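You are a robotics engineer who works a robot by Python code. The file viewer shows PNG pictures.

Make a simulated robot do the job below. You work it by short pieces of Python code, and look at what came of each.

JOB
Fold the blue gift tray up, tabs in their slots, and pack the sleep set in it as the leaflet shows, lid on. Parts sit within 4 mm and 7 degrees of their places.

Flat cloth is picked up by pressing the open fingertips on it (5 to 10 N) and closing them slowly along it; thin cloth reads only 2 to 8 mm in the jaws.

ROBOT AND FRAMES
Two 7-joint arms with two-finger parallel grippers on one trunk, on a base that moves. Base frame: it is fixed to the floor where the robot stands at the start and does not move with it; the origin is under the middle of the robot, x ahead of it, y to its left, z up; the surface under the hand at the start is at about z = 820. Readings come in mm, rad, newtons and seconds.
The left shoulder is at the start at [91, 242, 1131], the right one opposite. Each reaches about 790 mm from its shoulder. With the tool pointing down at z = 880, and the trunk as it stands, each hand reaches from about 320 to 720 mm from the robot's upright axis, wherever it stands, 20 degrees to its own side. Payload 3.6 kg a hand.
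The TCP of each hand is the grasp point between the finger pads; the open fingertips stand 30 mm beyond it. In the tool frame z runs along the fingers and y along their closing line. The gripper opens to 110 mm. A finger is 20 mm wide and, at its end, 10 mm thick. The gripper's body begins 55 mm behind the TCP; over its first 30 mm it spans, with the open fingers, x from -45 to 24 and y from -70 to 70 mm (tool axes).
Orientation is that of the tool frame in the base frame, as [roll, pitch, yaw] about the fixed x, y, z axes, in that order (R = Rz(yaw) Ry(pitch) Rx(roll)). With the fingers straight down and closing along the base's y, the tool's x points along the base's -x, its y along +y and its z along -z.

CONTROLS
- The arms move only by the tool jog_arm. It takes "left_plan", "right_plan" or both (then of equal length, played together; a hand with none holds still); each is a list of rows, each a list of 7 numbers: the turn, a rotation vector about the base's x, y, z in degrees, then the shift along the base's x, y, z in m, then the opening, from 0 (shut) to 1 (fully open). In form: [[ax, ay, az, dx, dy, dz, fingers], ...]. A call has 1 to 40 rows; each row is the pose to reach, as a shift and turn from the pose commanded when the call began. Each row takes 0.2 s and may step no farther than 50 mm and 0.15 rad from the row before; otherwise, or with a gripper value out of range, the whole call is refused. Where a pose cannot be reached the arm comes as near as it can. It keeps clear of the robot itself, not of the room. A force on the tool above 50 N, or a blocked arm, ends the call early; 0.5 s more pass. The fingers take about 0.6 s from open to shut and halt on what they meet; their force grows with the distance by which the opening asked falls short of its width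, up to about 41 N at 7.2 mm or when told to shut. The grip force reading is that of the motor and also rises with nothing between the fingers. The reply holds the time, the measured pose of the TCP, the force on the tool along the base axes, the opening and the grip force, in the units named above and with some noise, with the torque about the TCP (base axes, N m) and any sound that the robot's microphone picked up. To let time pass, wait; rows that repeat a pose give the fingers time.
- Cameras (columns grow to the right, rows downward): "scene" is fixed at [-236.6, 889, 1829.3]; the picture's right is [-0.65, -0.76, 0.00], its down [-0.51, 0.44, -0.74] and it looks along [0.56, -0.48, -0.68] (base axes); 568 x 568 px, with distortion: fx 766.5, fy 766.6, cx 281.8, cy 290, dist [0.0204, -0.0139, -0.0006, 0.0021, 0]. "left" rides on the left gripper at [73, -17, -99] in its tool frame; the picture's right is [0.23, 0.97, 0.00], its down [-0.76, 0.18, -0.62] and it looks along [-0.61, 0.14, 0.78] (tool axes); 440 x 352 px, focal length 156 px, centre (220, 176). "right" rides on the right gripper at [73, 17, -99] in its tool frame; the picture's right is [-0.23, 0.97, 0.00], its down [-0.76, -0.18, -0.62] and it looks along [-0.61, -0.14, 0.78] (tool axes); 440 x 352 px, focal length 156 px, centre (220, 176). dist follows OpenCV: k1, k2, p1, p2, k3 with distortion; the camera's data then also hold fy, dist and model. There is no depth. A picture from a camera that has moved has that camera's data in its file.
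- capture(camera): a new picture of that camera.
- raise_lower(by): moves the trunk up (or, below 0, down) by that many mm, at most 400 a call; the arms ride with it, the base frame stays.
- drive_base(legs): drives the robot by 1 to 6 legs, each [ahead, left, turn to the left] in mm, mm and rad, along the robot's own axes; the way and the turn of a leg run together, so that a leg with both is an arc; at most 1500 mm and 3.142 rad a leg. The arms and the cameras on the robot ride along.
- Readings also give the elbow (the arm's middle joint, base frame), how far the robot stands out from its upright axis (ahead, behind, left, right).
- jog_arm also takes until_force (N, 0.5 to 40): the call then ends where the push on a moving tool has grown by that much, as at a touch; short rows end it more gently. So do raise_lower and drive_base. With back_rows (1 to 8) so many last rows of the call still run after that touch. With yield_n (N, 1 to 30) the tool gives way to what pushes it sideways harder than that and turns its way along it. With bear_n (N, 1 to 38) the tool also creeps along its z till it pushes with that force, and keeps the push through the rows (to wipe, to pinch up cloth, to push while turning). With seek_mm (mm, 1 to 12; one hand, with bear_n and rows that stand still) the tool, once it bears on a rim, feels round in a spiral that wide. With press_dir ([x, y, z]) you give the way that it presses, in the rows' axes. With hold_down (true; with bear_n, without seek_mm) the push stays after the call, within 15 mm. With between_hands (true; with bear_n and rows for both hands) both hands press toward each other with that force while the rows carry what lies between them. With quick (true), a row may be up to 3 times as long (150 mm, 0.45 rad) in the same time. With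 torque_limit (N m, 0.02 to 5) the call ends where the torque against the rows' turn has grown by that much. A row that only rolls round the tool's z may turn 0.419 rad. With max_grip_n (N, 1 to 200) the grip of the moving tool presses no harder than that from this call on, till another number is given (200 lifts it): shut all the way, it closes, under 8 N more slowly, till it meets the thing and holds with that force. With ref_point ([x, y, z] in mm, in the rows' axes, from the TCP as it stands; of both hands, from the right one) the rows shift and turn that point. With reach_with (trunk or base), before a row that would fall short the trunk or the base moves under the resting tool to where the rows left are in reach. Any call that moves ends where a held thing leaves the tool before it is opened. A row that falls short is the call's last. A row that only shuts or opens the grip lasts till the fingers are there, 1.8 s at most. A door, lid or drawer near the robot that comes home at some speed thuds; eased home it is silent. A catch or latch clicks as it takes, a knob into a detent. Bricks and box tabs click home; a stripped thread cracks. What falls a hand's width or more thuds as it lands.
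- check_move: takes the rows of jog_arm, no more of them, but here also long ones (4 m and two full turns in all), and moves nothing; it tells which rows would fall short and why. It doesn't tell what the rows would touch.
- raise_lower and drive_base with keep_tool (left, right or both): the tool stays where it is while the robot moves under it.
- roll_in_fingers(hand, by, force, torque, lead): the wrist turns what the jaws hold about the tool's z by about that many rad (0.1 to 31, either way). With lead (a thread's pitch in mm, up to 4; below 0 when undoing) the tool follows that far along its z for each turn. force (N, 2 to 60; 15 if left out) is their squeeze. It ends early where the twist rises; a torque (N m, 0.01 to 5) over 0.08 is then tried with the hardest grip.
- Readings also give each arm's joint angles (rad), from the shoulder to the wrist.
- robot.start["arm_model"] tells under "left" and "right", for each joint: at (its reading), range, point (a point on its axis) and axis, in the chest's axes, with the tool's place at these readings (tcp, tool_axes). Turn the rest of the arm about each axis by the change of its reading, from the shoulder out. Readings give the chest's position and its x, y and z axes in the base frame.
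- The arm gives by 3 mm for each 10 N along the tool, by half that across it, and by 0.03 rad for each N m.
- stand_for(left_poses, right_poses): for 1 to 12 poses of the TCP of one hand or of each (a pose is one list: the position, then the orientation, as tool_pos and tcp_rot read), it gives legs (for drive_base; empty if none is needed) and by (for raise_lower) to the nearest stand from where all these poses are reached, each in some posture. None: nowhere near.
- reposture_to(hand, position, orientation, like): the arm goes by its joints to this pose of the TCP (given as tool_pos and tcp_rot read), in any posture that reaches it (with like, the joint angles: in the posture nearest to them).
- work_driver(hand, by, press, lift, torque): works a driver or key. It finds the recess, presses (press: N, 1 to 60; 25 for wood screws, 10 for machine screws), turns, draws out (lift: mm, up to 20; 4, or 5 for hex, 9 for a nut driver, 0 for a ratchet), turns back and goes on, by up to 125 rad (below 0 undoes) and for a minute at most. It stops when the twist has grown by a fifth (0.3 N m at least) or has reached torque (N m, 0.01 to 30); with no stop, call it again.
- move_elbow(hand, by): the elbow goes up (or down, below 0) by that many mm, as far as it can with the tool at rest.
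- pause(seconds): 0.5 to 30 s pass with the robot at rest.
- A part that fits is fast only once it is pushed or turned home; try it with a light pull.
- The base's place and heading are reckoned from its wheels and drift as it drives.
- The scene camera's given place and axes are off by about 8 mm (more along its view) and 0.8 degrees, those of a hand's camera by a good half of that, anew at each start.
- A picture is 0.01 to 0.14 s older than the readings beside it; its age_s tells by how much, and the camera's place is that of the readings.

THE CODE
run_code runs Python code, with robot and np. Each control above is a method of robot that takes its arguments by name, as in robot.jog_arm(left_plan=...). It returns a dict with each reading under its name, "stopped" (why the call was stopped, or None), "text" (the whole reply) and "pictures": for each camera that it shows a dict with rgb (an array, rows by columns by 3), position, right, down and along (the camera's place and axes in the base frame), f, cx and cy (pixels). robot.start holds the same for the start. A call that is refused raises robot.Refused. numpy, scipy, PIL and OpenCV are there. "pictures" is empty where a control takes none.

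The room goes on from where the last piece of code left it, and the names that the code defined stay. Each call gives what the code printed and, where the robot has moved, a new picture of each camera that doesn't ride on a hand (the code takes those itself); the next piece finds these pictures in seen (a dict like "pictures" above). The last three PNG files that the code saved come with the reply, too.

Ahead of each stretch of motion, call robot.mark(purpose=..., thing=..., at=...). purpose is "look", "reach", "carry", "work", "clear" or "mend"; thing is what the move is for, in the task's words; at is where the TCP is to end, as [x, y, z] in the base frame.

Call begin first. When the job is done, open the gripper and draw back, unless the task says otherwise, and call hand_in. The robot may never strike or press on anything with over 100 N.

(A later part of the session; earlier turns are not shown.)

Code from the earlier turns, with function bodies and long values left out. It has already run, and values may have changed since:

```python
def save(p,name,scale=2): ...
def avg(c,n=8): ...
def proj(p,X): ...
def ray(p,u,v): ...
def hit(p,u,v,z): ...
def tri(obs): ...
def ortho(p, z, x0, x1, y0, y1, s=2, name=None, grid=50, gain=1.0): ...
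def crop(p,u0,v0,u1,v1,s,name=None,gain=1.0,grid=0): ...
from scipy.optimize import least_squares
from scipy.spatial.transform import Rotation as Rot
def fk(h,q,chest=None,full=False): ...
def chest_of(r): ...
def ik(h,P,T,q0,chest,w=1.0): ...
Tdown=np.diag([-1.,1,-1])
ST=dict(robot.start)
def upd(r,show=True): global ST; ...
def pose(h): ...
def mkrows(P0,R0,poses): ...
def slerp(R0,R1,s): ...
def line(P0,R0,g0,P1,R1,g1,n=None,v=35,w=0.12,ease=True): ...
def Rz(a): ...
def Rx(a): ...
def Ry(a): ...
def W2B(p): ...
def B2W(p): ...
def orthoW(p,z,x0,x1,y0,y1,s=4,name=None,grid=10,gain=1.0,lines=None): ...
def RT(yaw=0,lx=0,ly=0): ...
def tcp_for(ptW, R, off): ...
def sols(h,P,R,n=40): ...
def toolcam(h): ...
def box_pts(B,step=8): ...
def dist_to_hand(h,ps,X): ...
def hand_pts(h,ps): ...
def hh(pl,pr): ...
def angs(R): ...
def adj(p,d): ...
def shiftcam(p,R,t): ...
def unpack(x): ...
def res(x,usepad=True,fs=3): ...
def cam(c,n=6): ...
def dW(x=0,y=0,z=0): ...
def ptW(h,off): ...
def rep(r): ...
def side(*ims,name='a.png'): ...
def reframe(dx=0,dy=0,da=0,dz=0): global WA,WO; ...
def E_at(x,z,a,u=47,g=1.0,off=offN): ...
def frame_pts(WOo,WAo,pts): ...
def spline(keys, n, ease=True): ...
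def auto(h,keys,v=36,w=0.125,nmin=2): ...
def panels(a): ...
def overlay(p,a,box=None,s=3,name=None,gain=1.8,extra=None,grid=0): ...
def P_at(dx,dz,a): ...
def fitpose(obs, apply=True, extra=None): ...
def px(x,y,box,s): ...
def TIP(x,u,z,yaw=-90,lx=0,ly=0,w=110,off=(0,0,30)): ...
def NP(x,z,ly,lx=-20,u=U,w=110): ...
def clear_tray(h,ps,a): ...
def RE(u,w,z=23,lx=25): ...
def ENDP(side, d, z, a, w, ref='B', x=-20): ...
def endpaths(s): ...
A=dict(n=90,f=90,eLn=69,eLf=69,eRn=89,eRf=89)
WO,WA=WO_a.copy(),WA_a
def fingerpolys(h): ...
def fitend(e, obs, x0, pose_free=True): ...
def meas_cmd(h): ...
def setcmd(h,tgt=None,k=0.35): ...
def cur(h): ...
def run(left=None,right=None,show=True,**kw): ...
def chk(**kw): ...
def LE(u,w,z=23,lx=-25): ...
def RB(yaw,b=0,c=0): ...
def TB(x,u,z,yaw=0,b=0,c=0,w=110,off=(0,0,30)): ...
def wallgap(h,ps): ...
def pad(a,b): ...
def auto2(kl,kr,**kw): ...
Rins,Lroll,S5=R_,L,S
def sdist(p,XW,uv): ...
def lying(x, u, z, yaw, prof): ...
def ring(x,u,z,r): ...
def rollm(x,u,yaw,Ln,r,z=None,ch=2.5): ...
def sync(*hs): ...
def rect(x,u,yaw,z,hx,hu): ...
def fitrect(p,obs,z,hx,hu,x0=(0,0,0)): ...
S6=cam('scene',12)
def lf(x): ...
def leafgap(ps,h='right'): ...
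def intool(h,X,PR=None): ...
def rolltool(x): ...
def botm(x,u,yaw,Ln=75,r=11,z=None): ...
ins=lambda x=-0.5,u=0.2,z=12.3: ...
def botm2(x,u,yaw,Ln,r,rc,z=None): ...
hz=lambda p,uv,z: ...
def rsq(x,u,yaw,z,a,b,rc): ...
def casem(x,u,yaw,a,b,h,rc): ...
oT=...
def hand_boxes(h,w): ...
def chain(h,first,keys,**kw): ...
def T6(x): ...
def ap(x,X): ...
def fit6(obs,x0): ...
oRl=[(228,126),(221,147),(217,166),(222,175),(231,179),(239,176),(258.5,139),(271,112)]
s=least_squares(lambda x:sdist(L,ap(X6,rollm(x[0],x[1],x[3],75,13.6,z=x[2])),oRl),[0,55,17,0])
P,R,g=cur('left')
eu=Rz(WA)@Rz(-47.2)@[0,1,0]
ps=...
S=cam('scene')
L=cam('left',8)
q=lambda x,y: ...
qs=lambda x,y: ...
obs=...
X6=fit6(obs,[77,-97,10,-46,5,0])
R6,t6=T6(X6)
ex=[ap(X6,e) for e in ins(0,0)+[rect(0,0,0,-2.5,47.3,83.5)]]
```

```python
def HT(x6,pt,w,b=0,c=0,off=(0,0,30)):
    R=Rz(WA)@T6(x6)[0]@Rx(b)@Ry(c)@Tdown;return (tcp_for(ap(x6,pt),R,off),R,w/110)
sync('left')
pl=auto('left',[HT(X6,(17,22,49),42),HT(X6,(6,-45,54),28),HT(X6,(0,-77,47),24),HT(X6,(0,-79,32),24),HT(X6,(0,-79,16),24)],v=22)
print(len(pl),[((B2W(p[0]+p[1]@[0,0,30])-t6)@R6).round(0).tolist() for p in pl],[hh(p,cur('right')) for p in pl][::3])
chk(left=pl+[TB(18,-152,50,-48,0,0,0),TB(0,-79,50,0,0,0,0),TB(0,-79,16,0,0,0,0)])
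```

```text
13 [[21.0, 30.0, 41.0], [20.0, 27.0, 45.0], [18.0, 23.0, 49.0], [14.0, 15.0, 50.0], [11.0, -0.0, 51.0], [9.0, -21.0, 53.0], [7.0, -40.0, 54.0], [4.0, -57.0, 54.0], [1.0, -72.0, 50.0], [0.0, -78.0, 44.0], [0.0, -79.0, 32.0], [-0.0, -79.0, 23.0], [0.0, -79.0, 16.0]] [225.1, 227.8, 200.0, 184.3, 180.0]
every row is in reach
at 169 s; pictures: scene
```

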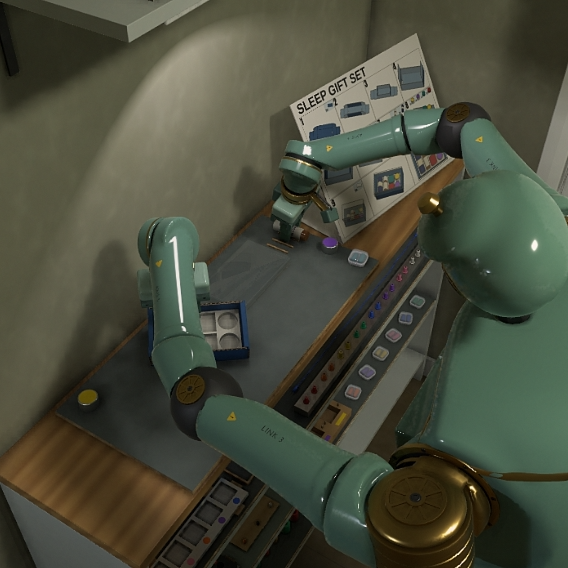

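```python
robot.mark(purpose='mend',thing='blue gift tray',at=pl[-1][0].tolist())
r=run(left=pl)
S=cam('scene');L=cam('left',8)
overlay(L,None,(0,0,440,264),2.6,'a.png',1.6,extra=ex+fingerpolys('left'));overlay(S,None,(100,230,280,410),6,'b.png',1.7,extra=ex)
```

```text
t 171.7 stopped:  {}
  left tipW [17.8, -150.8, 24.7] ang [-47.8, -12.4, -12.2] F_W [-0.2, -0.4, -0.6] w 24.5 0.2 q [1.43, -0.03, -1.3, 1.3, 1.58, -1.75, 0.9]
  right tipW [112.6, -449.0, 7.0] ang [3.8, -10.2, -13.5] F_W [0.1, 0.4, 0.4] w 30.5 0.1 q [1.95, 0.8, -2.16, 1.31, -1.96, 1.23, -2.95]
at 172 s; pictures: scene, a.png, b.png
```

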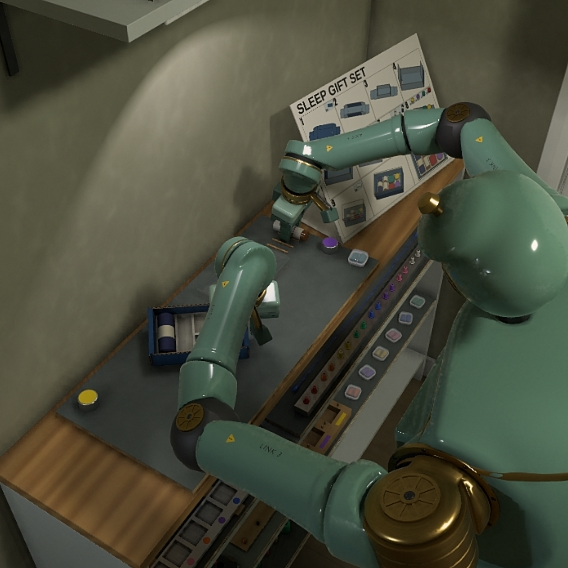

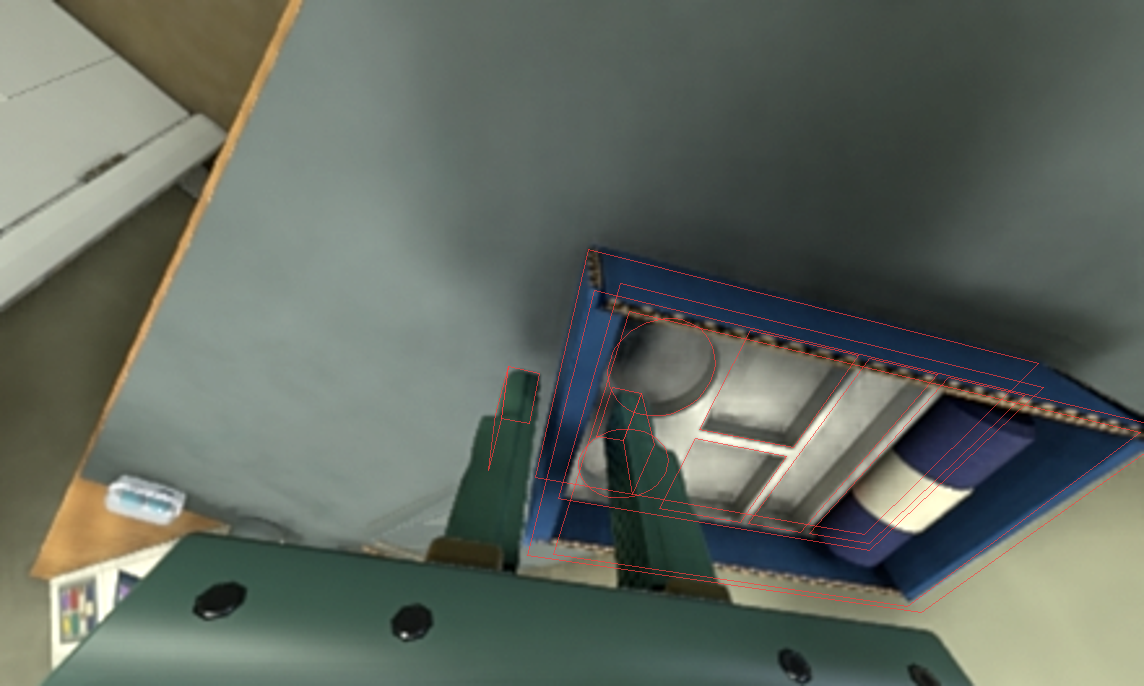

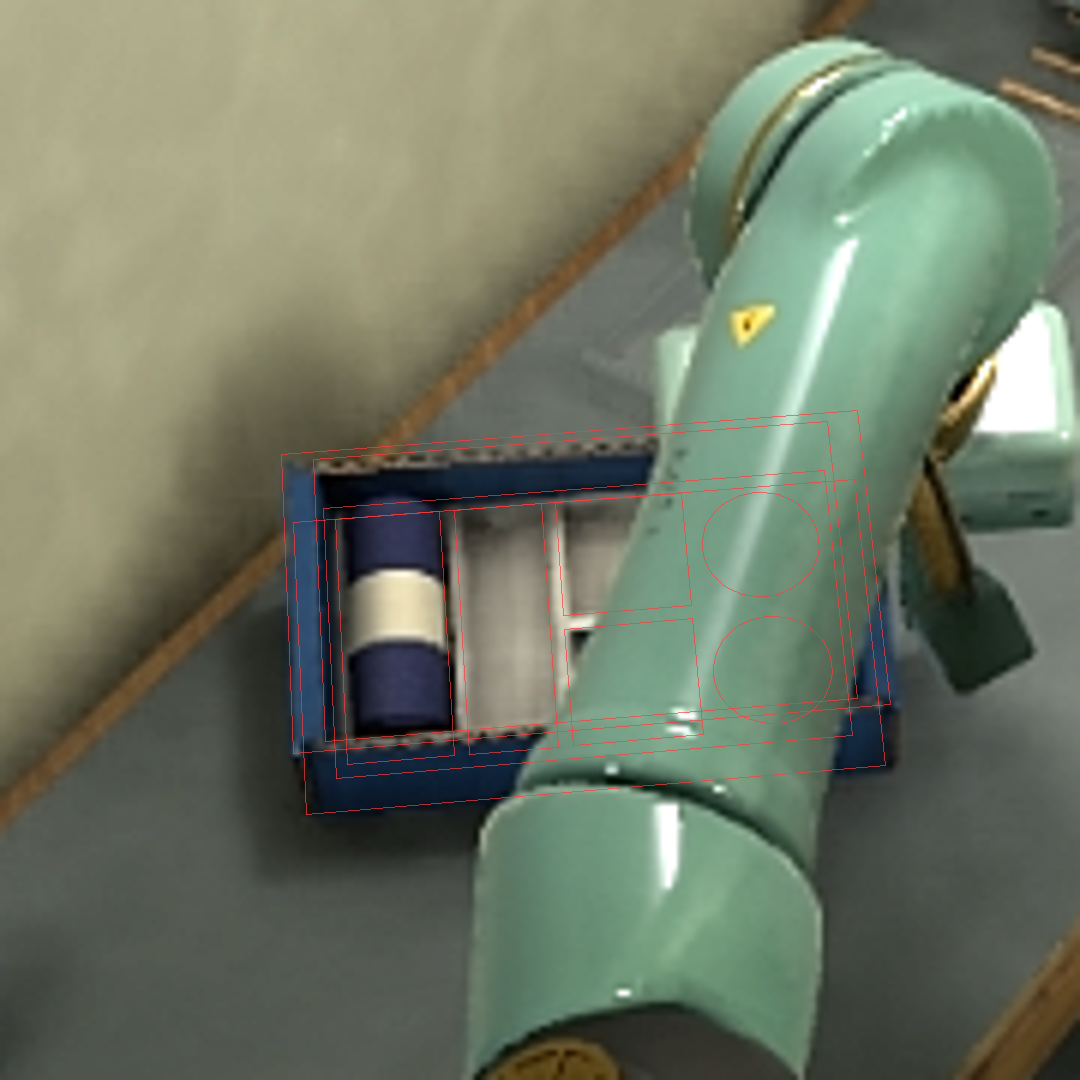

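```python
P,R,_=cur('left');P2,R2_,_=cur('right')
r=run(left=[(P,R,0.0)]*4,right=[(P2+dW(0,-0.5,-0.5),R2_,0.0)]*4,max_grip_n=26)
if 7<ST['left_width']<11 and 19<ST['right_width']<24:
    pl=auto('left',[TB(17.5,-151,38,-49,2.5,-14,0),TB(16,-148,54,-47,4,-3,0)],v=9,w=0.05)
    pr=auto('right',[TB(108,-445,30,1.5,-11,-13,0),TB(98,-425,52,1.2,-11,-13,0)],nmin=len(pl));pl,pr=pad(pl,pr)
    robot.mark(purpose='mend',thing='blue gift tray',at=pl[-1][0].tolist())
    r=run(left=pl,right=pr)
S=cam('scene');L=cam('left',8);R_=cam('right',8);Rb2=R_
crop(L,0,0,440,264,2.6,'a.png',1.6,20);crop(S,100,230,280,410,6,'b.png',1.7,10);crop(R_,170,90,270,200,10,'c.png',1.8,10)
```

```text
t 173.6 stopped:  {'left_mean force': [0.61, -0.69, 1.7], 'right_mean force': [-0.11, -0.44, 1.68]}
  left tipW [16.7, -150.1, 25.8] ang [-47.8, -12.2, -12.5] F_W [0.8, -1.1, 1.7] w 8.8 25.3 q [1.43, -0.03, -1.31, 1.31, 1.58, -1.75, 0.91]
  right tipW [112.2, -449.8, 5.2] ang [3.8, -10.2, -13.5] F_W [-0.5, -0.5, 2.1] w 21.7 22.7 q [1.95, 0.8, -2.16, 1.3, -1.95, 1.23, -2.95]
t 175.6 stopped:  {}
  left tipW [13.2, -147.9, 55.9] ang [-47.2, 0.5, -4.9] F_W [-0.0, 0.7, 0.4] w 8.7 25.5 q [1.58, -0.21, -1.34, 1.0, 1.87, -2.04, 0.99]
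  right tipW [98.5, -425.7, 50.7] ang [3.8, -10.2, -13.5] F_W [1.0, -0.7, -0.4] w 21.7 23.4 q [2.08, 0.82, -2.18, 1.45, -1.99, 1.35, -2.91]
at 176 s; pictures: scene, a.png, b.png, c.png
```

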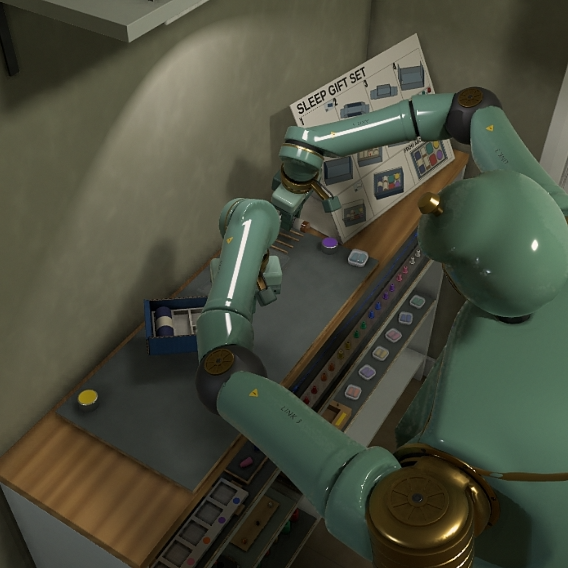

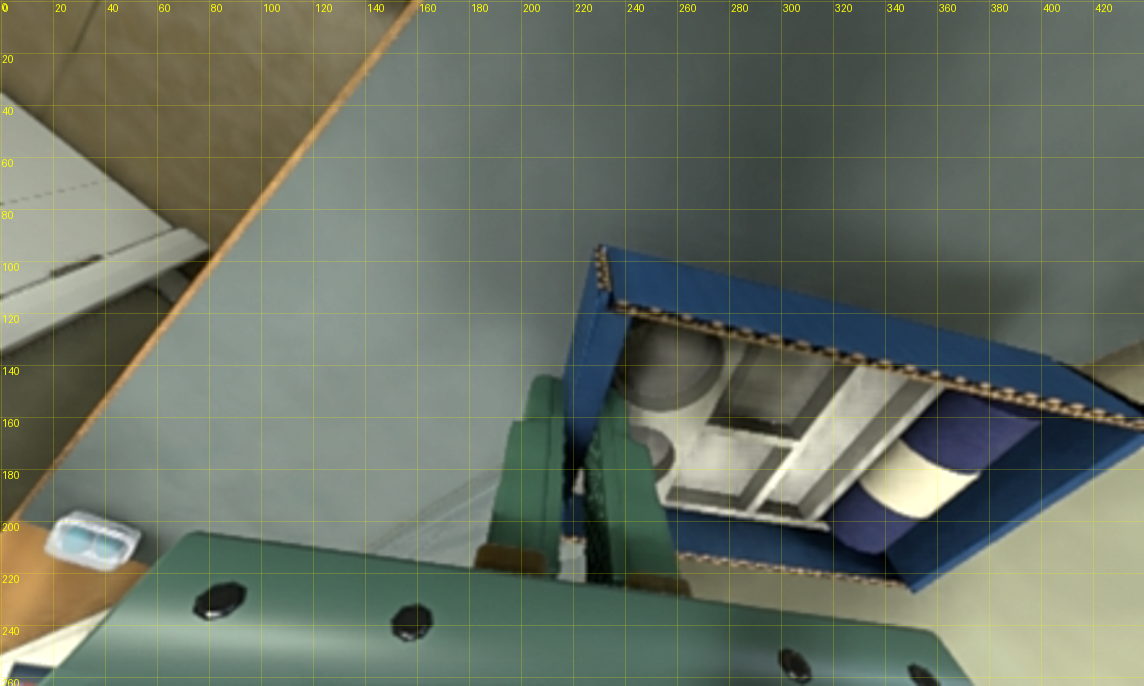

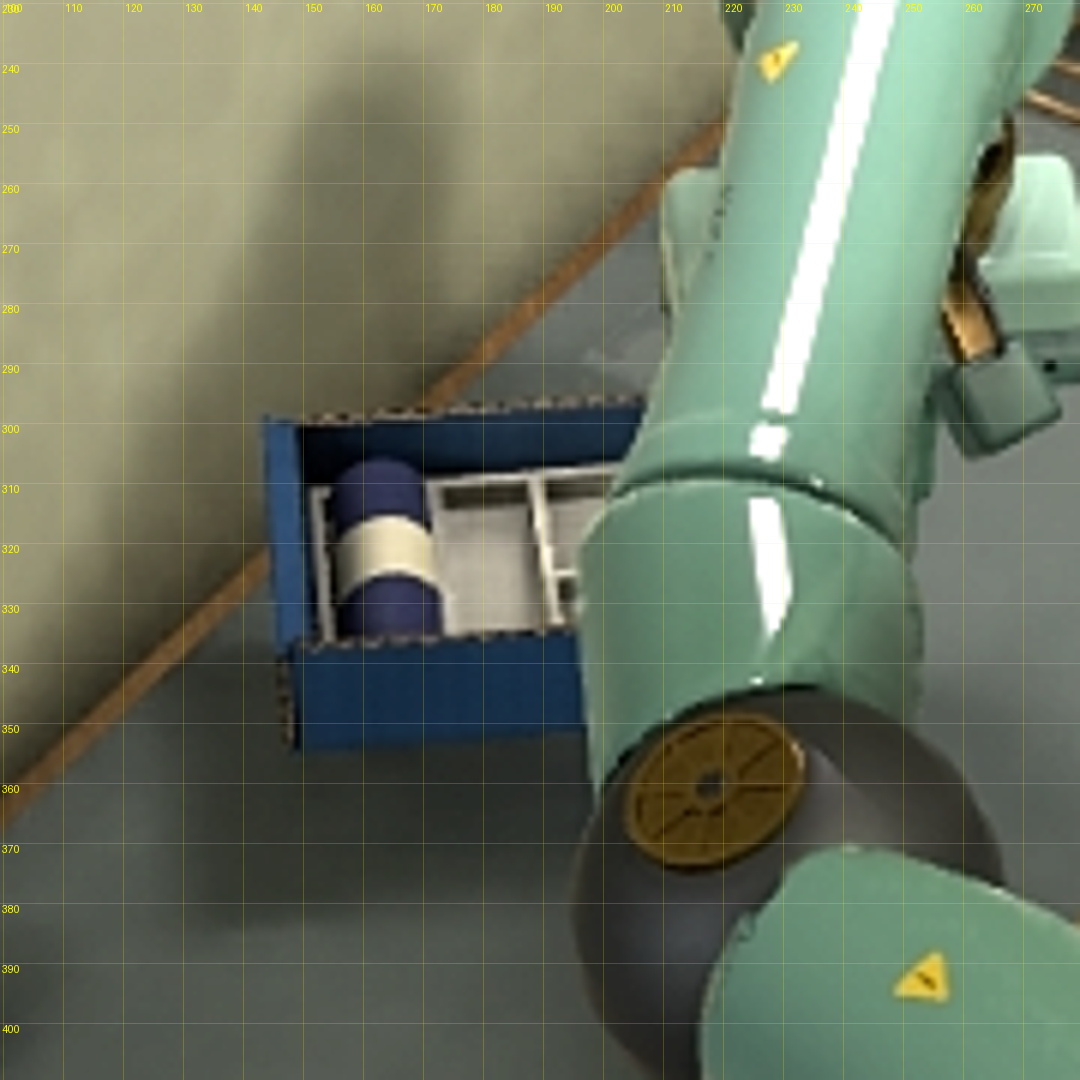

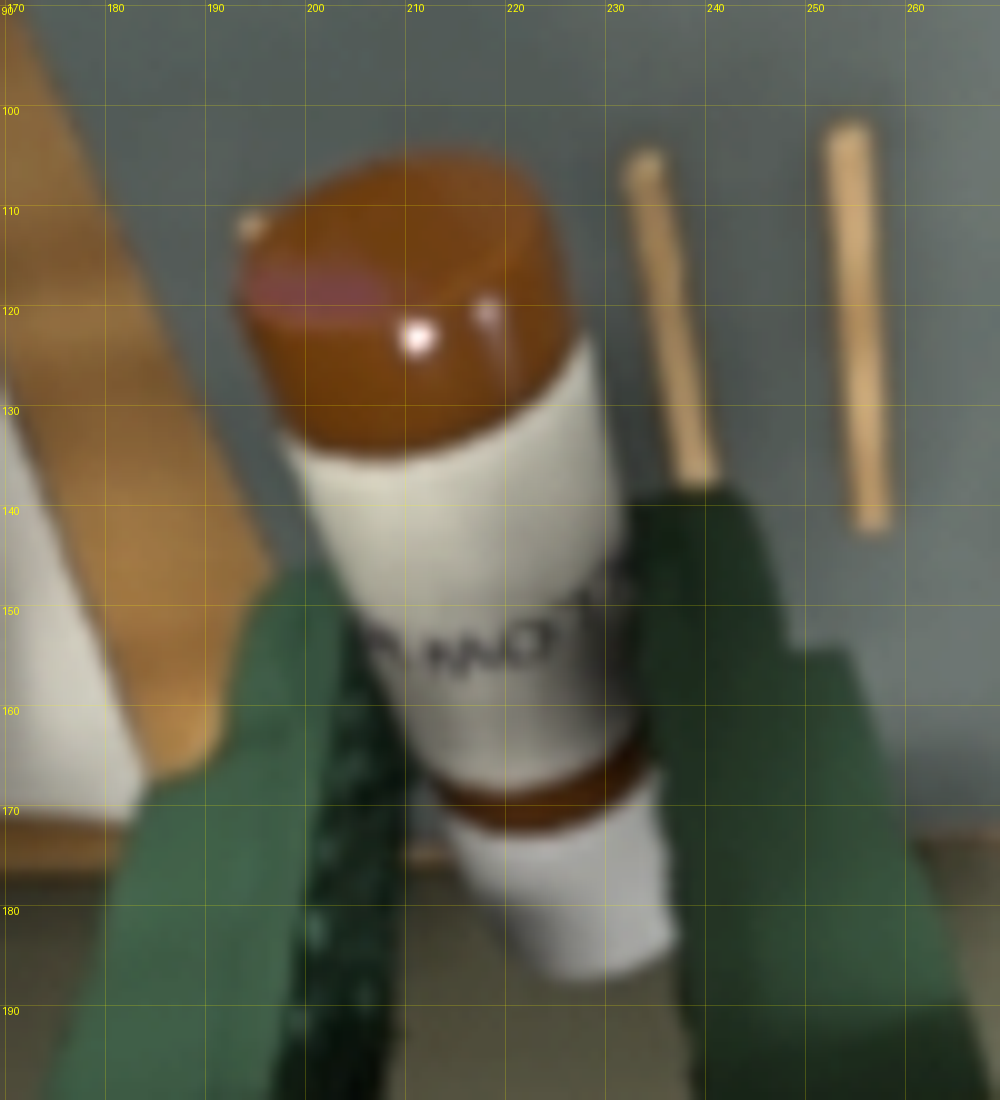

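```python
obs=[(L,q(914,593),(47.5,83.5,38)),(L,q(598,245),(-47.3,-83.5,-2.5)),(L,q(1052,357),(-47.3,83.5,-2.5)),(L,q(710,420),(-2.2,-31,12.3)),(L,q(705,431),(2.2,-31,12.3)),(L,q(667,498),(39.5,-31,12.3)),(L,q(797,441),(-2.2,6.3,12.3)),(L,q(741,511),(39.5,6.3,12.3)),(L,q(808,523),(39.5,35.7,12.3)),
(S,qs(263,416),(47.5,83.5,38)),(S,qs(280,650),(-47.5,83.5,38)),(S,qs(289,750),(-47.3,83.5,-2.5))]
X6=fit6(obs,[77,-97,40,-46,0,0]);R6,t6=T6(X6)
P,R=pose('left');Rw=Rz(WA).T@R;Rrel=R6.T@Rw;prel=(B2W(P)-t6)@R6
print('tip in tray',(prel+Rrel@[0,0,30]).round(1),Rot.from_matrix(Rrel@Tdown.T).as_euler('zxy',degrees=True).round(1))
def carry(x6): Rr,t=T6(x6);return (W2B(Rr@prel+t),Rz(WA)@Rr@Rrel,0.0)
sync('left')
pl=auto('left',[carry([45,-50,34,-26,2,0]),carry([4,-3,18,-2,1,0]),carry([0,0,7,0,0.5,0])],v=22,w=0.1);print(len(pl));chk(left=pl+[carry([0,0,-1,0,0,0])])
```

```text
[ 75.2 -92.4  42.2 -46.7   4.    0.8] [0.6, 0.3, 0.7, -0.0, -0.2, -0.0, -0.8, 1.0, -0.8, 0.3, -0.4, -0.2, 1.1, -0.3, 1.5, -0.2, -1.4, -1.1, 0.5, -0.5, 0.3, -0.1, -0.2, 0.3]
tip in tray [ -2.3 -82.   19.5] [-0.3 -0.1 -3.8]
13
every row is in reach
at 176 s; pictures: scene
```

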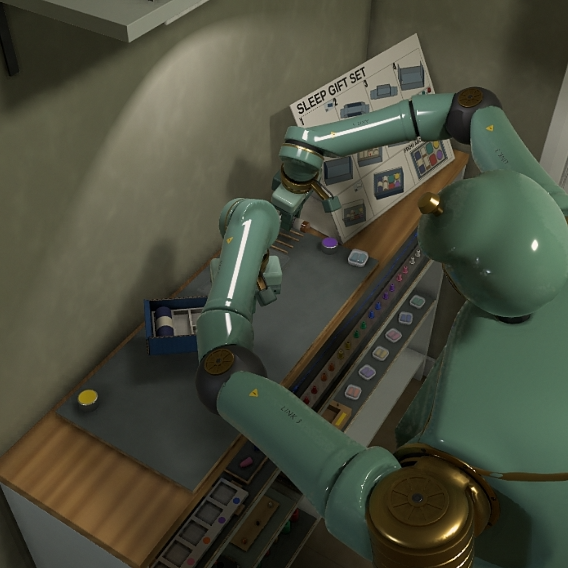

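```python
robot.mark(purpose='mend',thing='blue gift tray',at=carry([0,0,0,0,0,0])[0].tolist())
r=run(left=pl)
r=run(left=[carry([0,0,2,0,0,0]),carry([0,0,-3,0,0,0]),carry([0,0,-8,0,0,0])],until_force=3)
S=cam('scene');L=cam('left',8)
overlay(L,None,(0,0,440,264),2.6,'a.png',1.6,extra=ins(0,0),grid=20);overlay(S,None,(100,290,280,470),6,'b.png',1.7,extra=ins(0,0))
```

```text
t 178.8 stopped:  {}
  left tipW [0.3, -81.7, 24.0] ang [-0.5, 0.7, -3.8] F_W [0.0, 0.1, -1.1] w 8.7 25.0 q [1.57, 0.04, -1.47, 1.31, 1.92, -1.94, 1.85]
  right tipW [98.9, -425.8, 52.2] ang [4.0, -10.6, -13.8] F_W [-0.1, -0.2, 0.5] w 21.7 23.1 q [2.08, 0.82, -2.18, 1.45, -2.0, 1.35, -2.9]
t 180.1 stopped: stopped in row 3 (left hand): the force on the tool changed by as much as was asked; the c {}
  left tipW [-1.5, -80.8, 16.0] ang [-0.5, 0.2, -3.8] F_W [-0.2, -0.7, -0.3] w 8.7 25.0 q [1.56, 0.05, -1.47, 1.32, 1.9, -1.92, 1.84]
  right tipW [98.8, -425.8, 52.3] ang [4.0, -10.6, -13.8] F_W [-0.5, 0.0, 0.4] w 21.7 23.4 q [2.08, 0.82, -2.18, 1.45, -2.0, 1.35, -2.9]
at 180 s; pictures: scene, a.png, b.png
```

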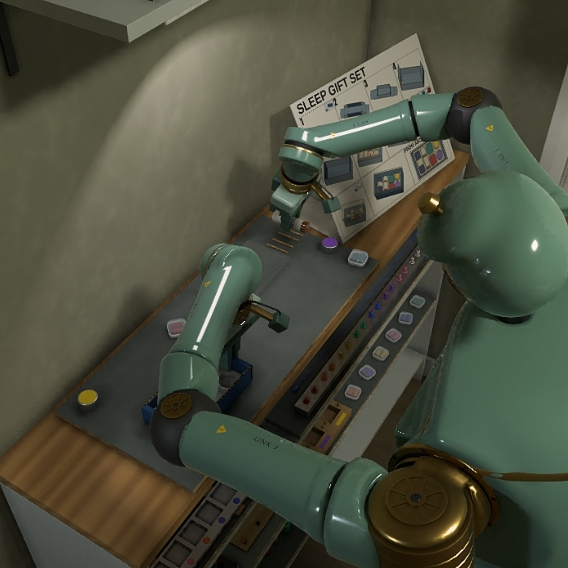

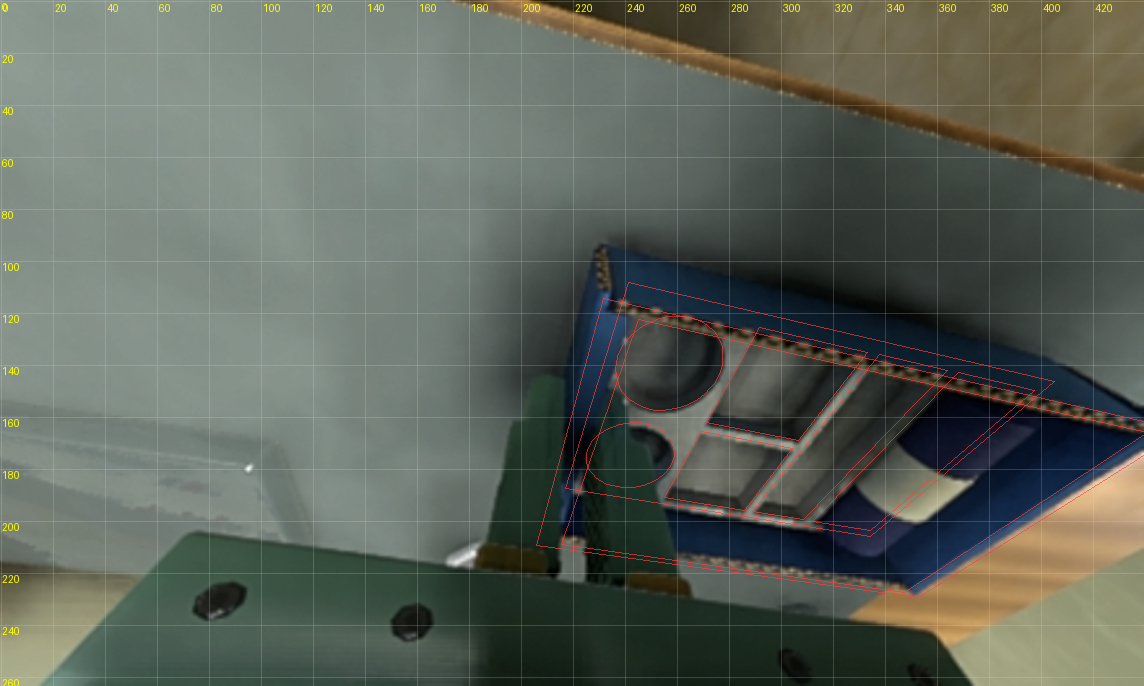

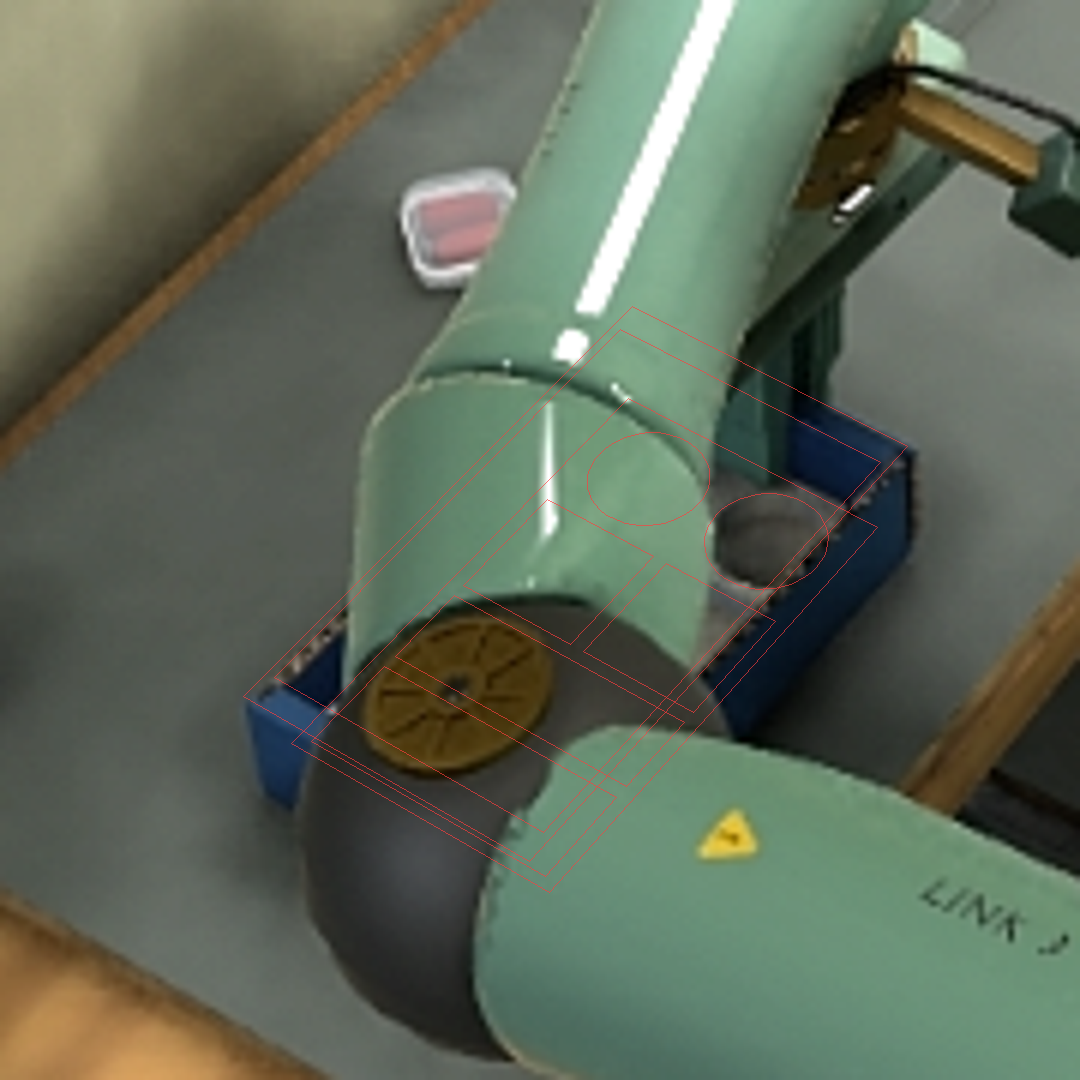

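```python
print(hz(S,(176.5,327.5),9),hz(S,(171.5,335),9))
setcmd('left')
f=[TB(-1.5,-80.8,15.7,-0.5,0,-3.8,22),TB(-1.5,-80.8,16,-0.5,0,-3.8,24),TB(-1.5,-80.8,26,-0.5,0,-4,25),TB(-1,-81,42,-1,0,-4.5,27)]
for c_ in(-16,-20):
    pl=chain('left',f,[TB(12,-82,58,-6,0,-6,34),TB(75,-88,60,-30,0,c_*.8,48),TB(120,-94,42,-46,0,c_,50)],v=28)
    print(c_,clear_tray('left',pl,A),[hh(p,cur('right')) for p in pl][-1],end=' ');chk(left=pl+[TB(131,-104,4,-46,0,c_,46)])
```

```text
[128.3, -102.5, 9.0] [124.0, -83.3, 9.0]
-16 [6.1, 7.1, 7.6, 8.7, 14.1, 20.6, 21.9, 19.5, 20.9, 27.9, 32.0, 38.2, 43.5, 47.5] 201.7 every row is in reach
-20 [6.1, 7.1, 7.6, 8.7, 13.5, 20.1, 21.4, 20.3, 17.9, 26.2, 28.9, 33.4, 39.1, 43.2, 46.4] 206.3 every row is in reach
at 180 s; pictures: scene
```

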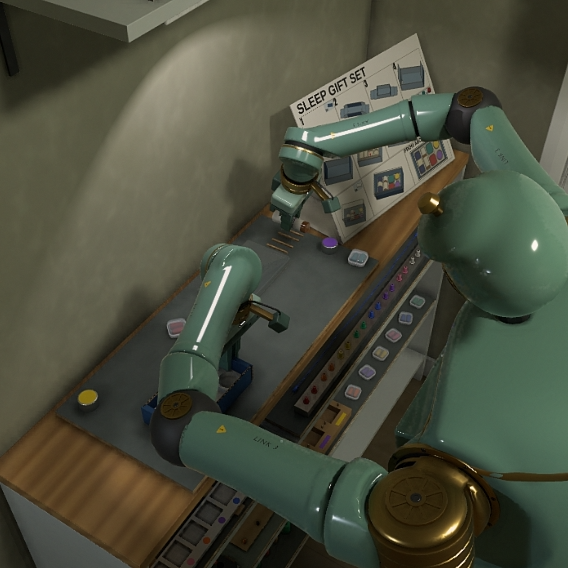

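```python
c_=-16
pl=chain('left',f,[TB(12,-82,58,-6,0,-6,34),TB(75,-88,60,-30,0,c_*.8,48),TB(120,-94,40,-46,0,c_,50)],v=28)
robot.mark(purpose='reach',thing='pink earplug case',at=pl[-1][0].tolist())
r=run(left=pl)
S=cam('scene',10);L=cam('left',10);Lp=L;Sp=S
overlay(L,None,(0,0,440,264),2.6,'a.png',1.6,extra=ins(0,0),grid=20);crop(L,180,100,260,170,13,'b.png',1.3,5)
```

```text
t 183.8 stopped:  {}
  left tipW [122.9, -92.2, 40.0] ang [-44.6, -11.5, -11.1] F_W [-0.2, 0.6, -0.1] w 50.1 0.0 q [1.54, -0.1, -1.21, 0.76, 1.64, -1.66, 0.47]
  right tipW [98.8, -425.9, 52.2] ang [4.0, -10.6, -13.8] F_W [0.0, 0.4, 0.2] w 21.7 23.4 q [2.08, 0.82, -2.18, 1.45, -2.0, 1.35, -2.9]
at 184 s; pictures: scene, a.png, b.png
```

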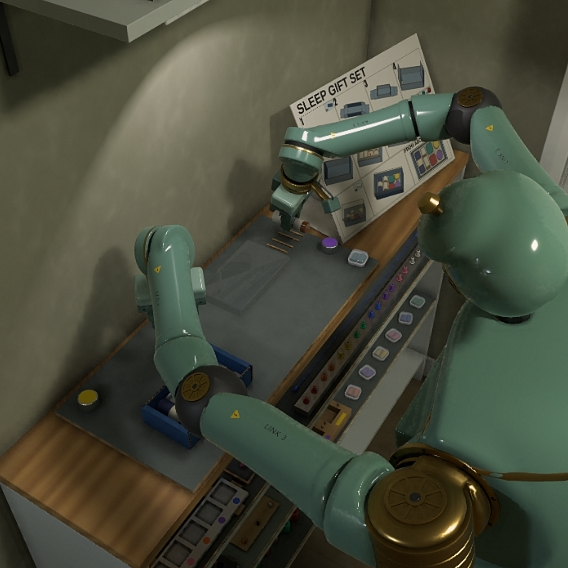

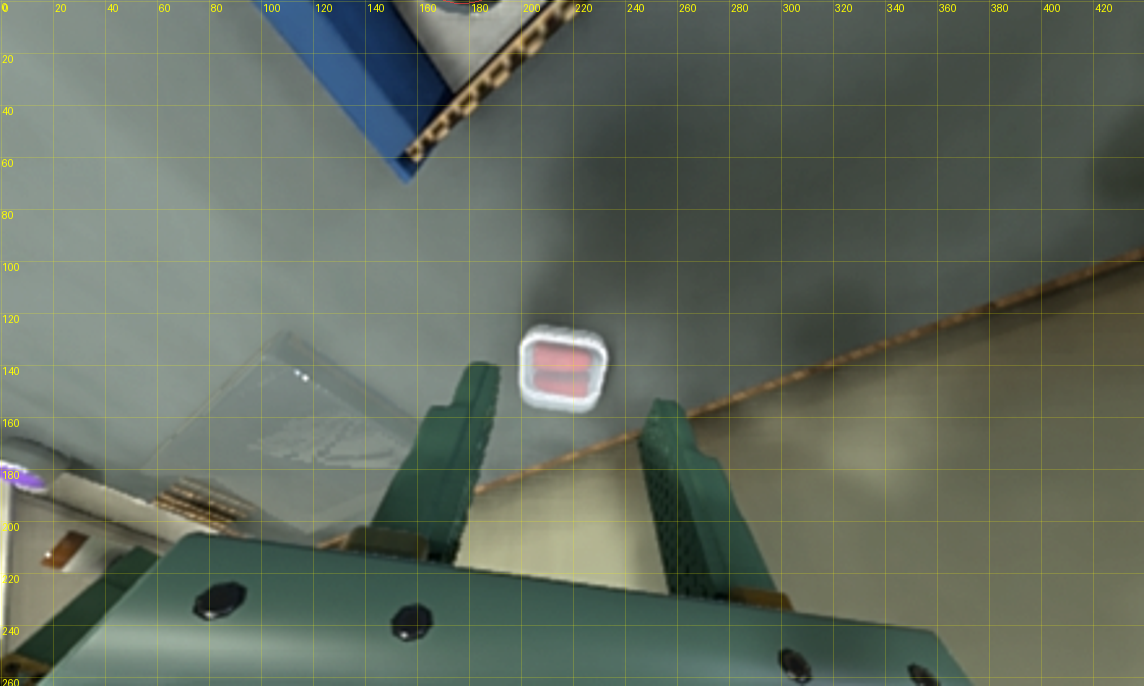

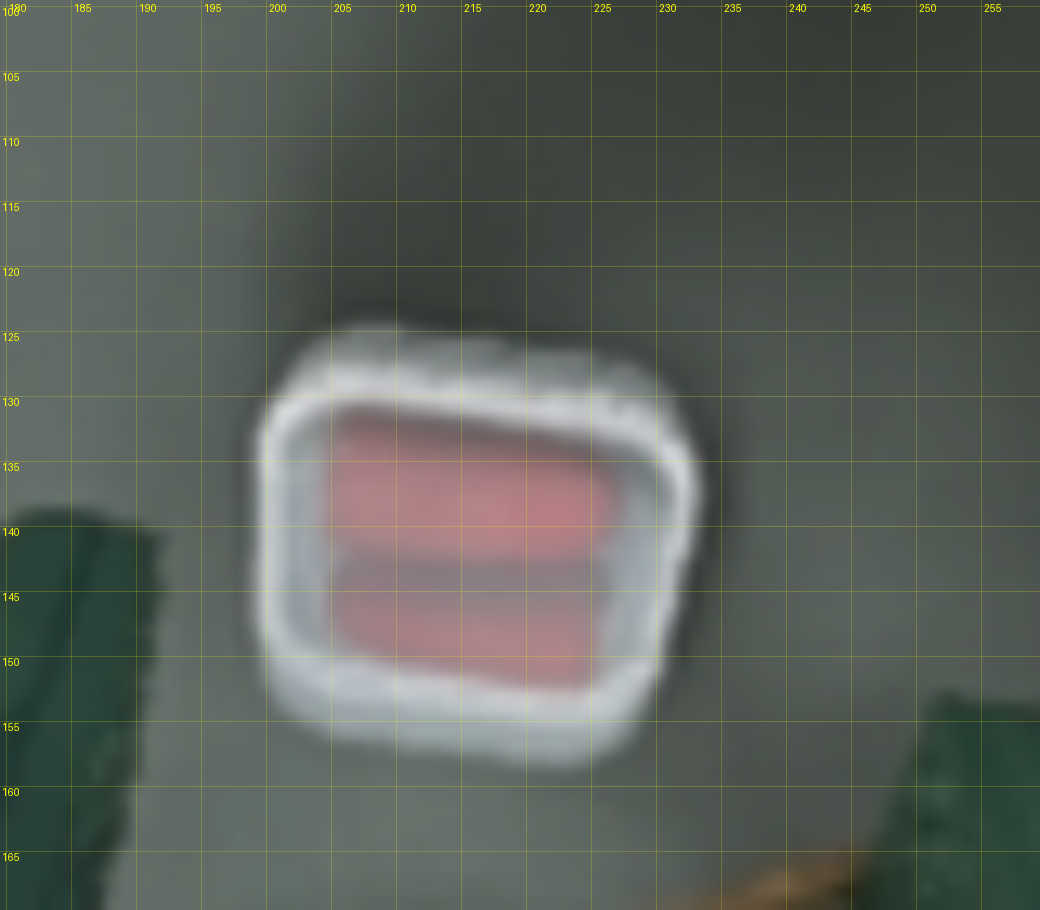

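```python
oP2=[(199,134),(201,128.5),(205,124.7),(209,124.3),(218,125.5),(228,127.5),(231,130),(233.5,137),(231.3,148),(228.3,156),(223,158.7),(214,157.6),(205,156.3),(200,152),(199.2,143)]
s=least_squares(lambda x:sdist(Lp,casem(x[0],x[1],x[2],x[3],x[3],x[4],x[5]),oP2),[131,-104,-46,35,13,7]);print(s.x.round(1),s.fun.round(1));PK=s.x
oTs=[(347.3,259),(349.5,253.5),(353,248.8),(360,250),(366.5,252.5),(368,257),(364,264.5),(360.5,266.5),(353,264.5),(348,262)]
s=least_squares(lambda x:np.r_[sdist(Rins,casem(x[0],x[1],x[2],x[3],x[3],x[4],x[5]),oT)],[-46,-454,10,35,13,7]);print(s.x.round(1),s.fun.round(1));TE=s.x
s=least_squares(lambda x:np.r_[sdist(S6,casem(x[0],x[1],x[2],*PK[[3,3,4,5]]),oTs)],[-46,-454,10]);print(s.x.round(1),s.fun.round(1))
oU=[(80.3,174.5),(83,170),(88,169),(97,172),(105,177.5),(107,182.5),(104,187),(99,188.3),(90,185.3),(83,180)]
s=least_squares(lambda x:sdist(Rins,ring(x[0],x[1],16.6,x[2]),oU),[20,-454,14.5]);print(s.x.round(1),s.fun.round(1));PU=s.x
oB2=[(192.8,120),(195.5,113),(203,107.7),(213,104.6),(220,105.7),(224,110.5),(228.3,123.5),(232,142),(197.7,133),(203,146),(215.5,176),(222,186),(228,188),(235,185.3)]
def bottool(x):
    pts=lying(0,0,0,0,[(38,10),(36.5,11.5),(-13,11.5),(-37,11),(-38,10)]);return pts@(Ry(x[3])@Rz(x[4])).T+x[:3]
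R_=cam('right',10)
s=least_squares(lambda x:np.r_[sdist(R_,intool('right',bottool(x)),oB2),x[1]*.5,x[4]*.3],[0,0,26,0,0]);print(s.x.round(1),s.fun.round(1));BT_=s.x
crop(R_,170,90,270,200,10,'c.png',1.8,10)
```

```text
[ 133.4 -106.1  -41.3   36.2   12.2   10.4] [ 0.7  0.   0.3 -0.   0.  -0.  -0.3  0.3 -0.3 -0.1  0.4  0.1  0.3 -0.6
 -0.6]
[ -44.6 -453.2   12.    36.1   13.1   10.4] [-0.1 -0.9  0.5  0.2  0.5  0.2 -0.1 -0.5  0.4 -0.1 -0.6  0.7  0.1]
[ -45.6 -455.3    3.6] [-0.1 -0.6  0.1 -0.5 -0.5 -0.1 -0.4 -0.3 -0.4 -0.4]
[  19.2 -450.4   15. ] [-0.1  0.2  0.3 -0.4  0.1 -0.1 -0.1  0.5 -0.1 -0.2]
[ 2.7  0.7 26.8 12.  -0.4] [-0.2 -0.1 -0.3  0.2  0.3 -0.7  0.6  0.2  0.1  0.2  0.3 -0.4  0.2 -0.1
  0.4 -0.1]
at 184 s; pictures: c.png
```

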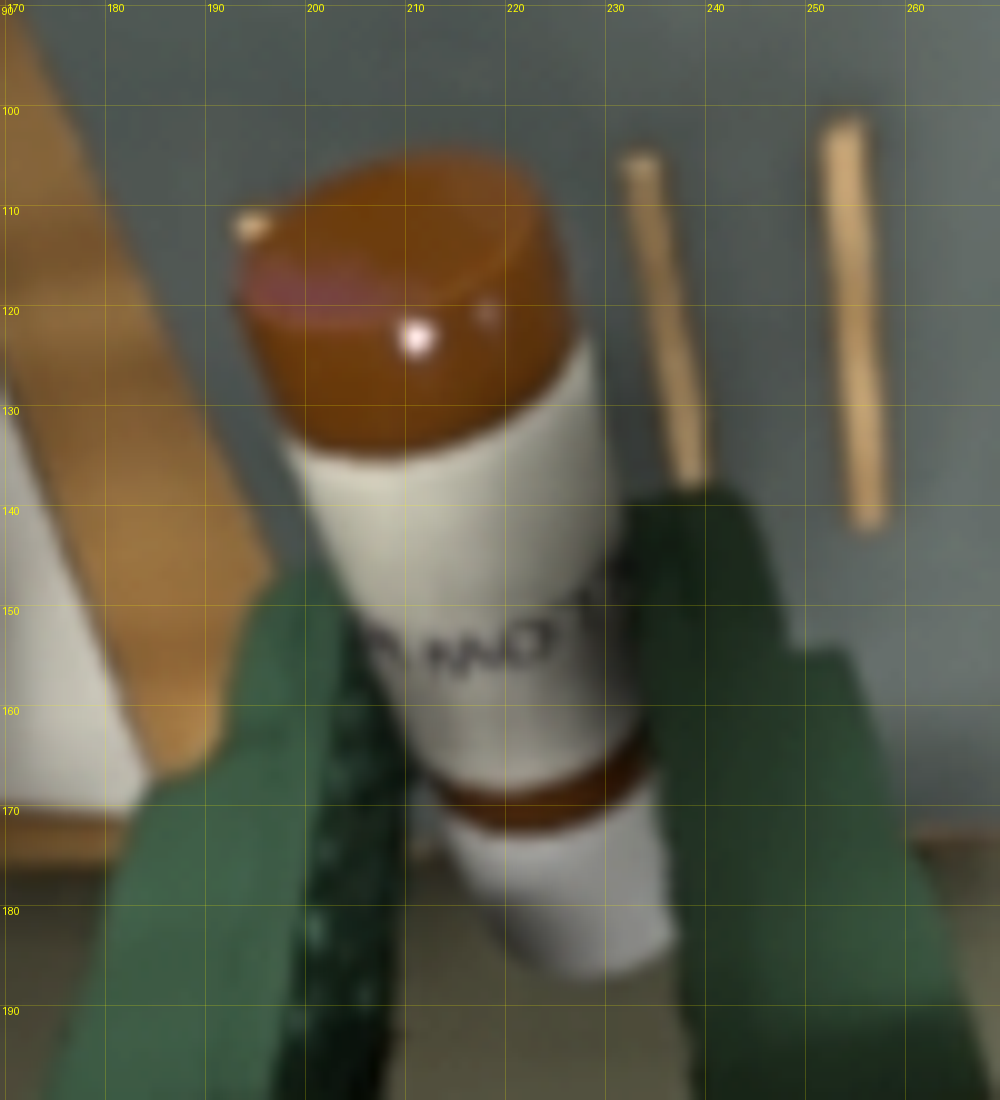

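```python
sync('left');ex_=Rz(PK[2])@[1,0,0]
c0=np.array([PK[0],PK[1],5.3])+1.5*ex_
pl=auto('left',[TB(*c0,PK[2],0,-16,48,off=(0,0,48)),TB(*c0,PK[2],0,-16,45)],v=11);chk(left=pl);print(wallgap('left',pl))
robot.mark(purpose='reach',thing='pink earplug case',at=pl[-1][0].tolist())
r=run(left=pl)
L=cam('left',10);overlay(L,None,(170,100,270,200),10,'b.png',1.3,extra=[rsq(*PK[:3],10,36,36,10),rsq(*PK[:3],-2.5,36,36,10)]+fingerpolys('left'),grid=10)
```

```text
every row is in reach
[37.0, 35.0, 33.0, 31.0, 29.0]
t 185.6 stopped:  {}
  left tipW [133.7, -110.0, 6.7] ang [-40.4, -10.9, -12.2] F_W [0.5, -0.0, 0.4] w 45.2 0.1 q [1.53, -0.26, -1.22, 0.47, 1.56, -1.5, 0.36]
  right tipW [98.9, -425.8, 52.2] ang [4.0, -10.6, -13.8] F_W [-0.6, -0.4, 0.3] w 21.7 22.7 q [2.08, 0.82, -2.18, 1.45, -2.0, 1.35, -2.9]
at 186 s; pictures: scene, b.png
```

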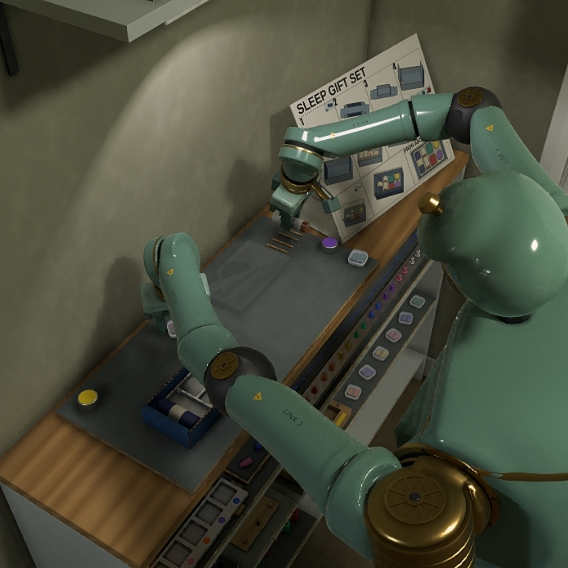

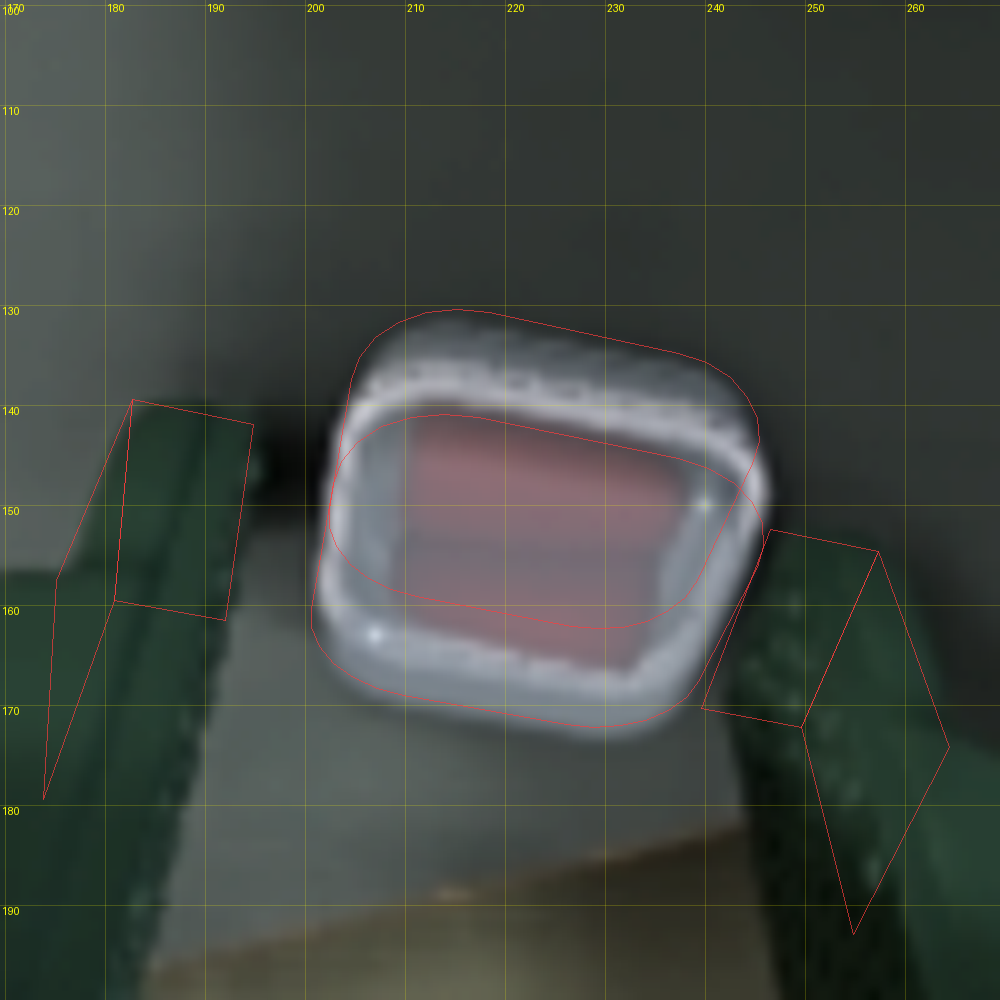

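```python
sync('left');P,R,_=cur('left');Pn=P+R@[0,2.4,0]+[0,0,-1.4]
r=run(left=[(Pn,R,41/110),(Pn,R,0.0),(Pn,R,0.0),(Pn,R,0.0)],max_grip_n=12)
L=cam('left',10);Lc1=L;Pc1=pose('left');crop(L,170,100,270,200,10,'b.png',1.3,10)
```

```text
t 187.2 stopped:  {'left_mean force': [0.68, -0.01, 2.16], 'right_mean force': [0.02, -0.3, -0.25]}
  left tipW [134.9, -107.7, 4.5] ang [-40.1, -10.5, -12.4] F_W [1.4, -1.0, 1.9] w 34.3 11.4 q [1.53, -0.26, -1.22, 0.46, 1.55, -1.49, 0.36]
  right tipW [98.7, -425.9, 52.2] ang [4.0, -10.6, -13.8] F_W [0.0, 0.1, -0.1] w 21.7 22.6 q [2.08, 0.82, -2.18, 1.45, -2.0, 1.35, -2.9]
at 187 s; pictures: scene, b.png
```

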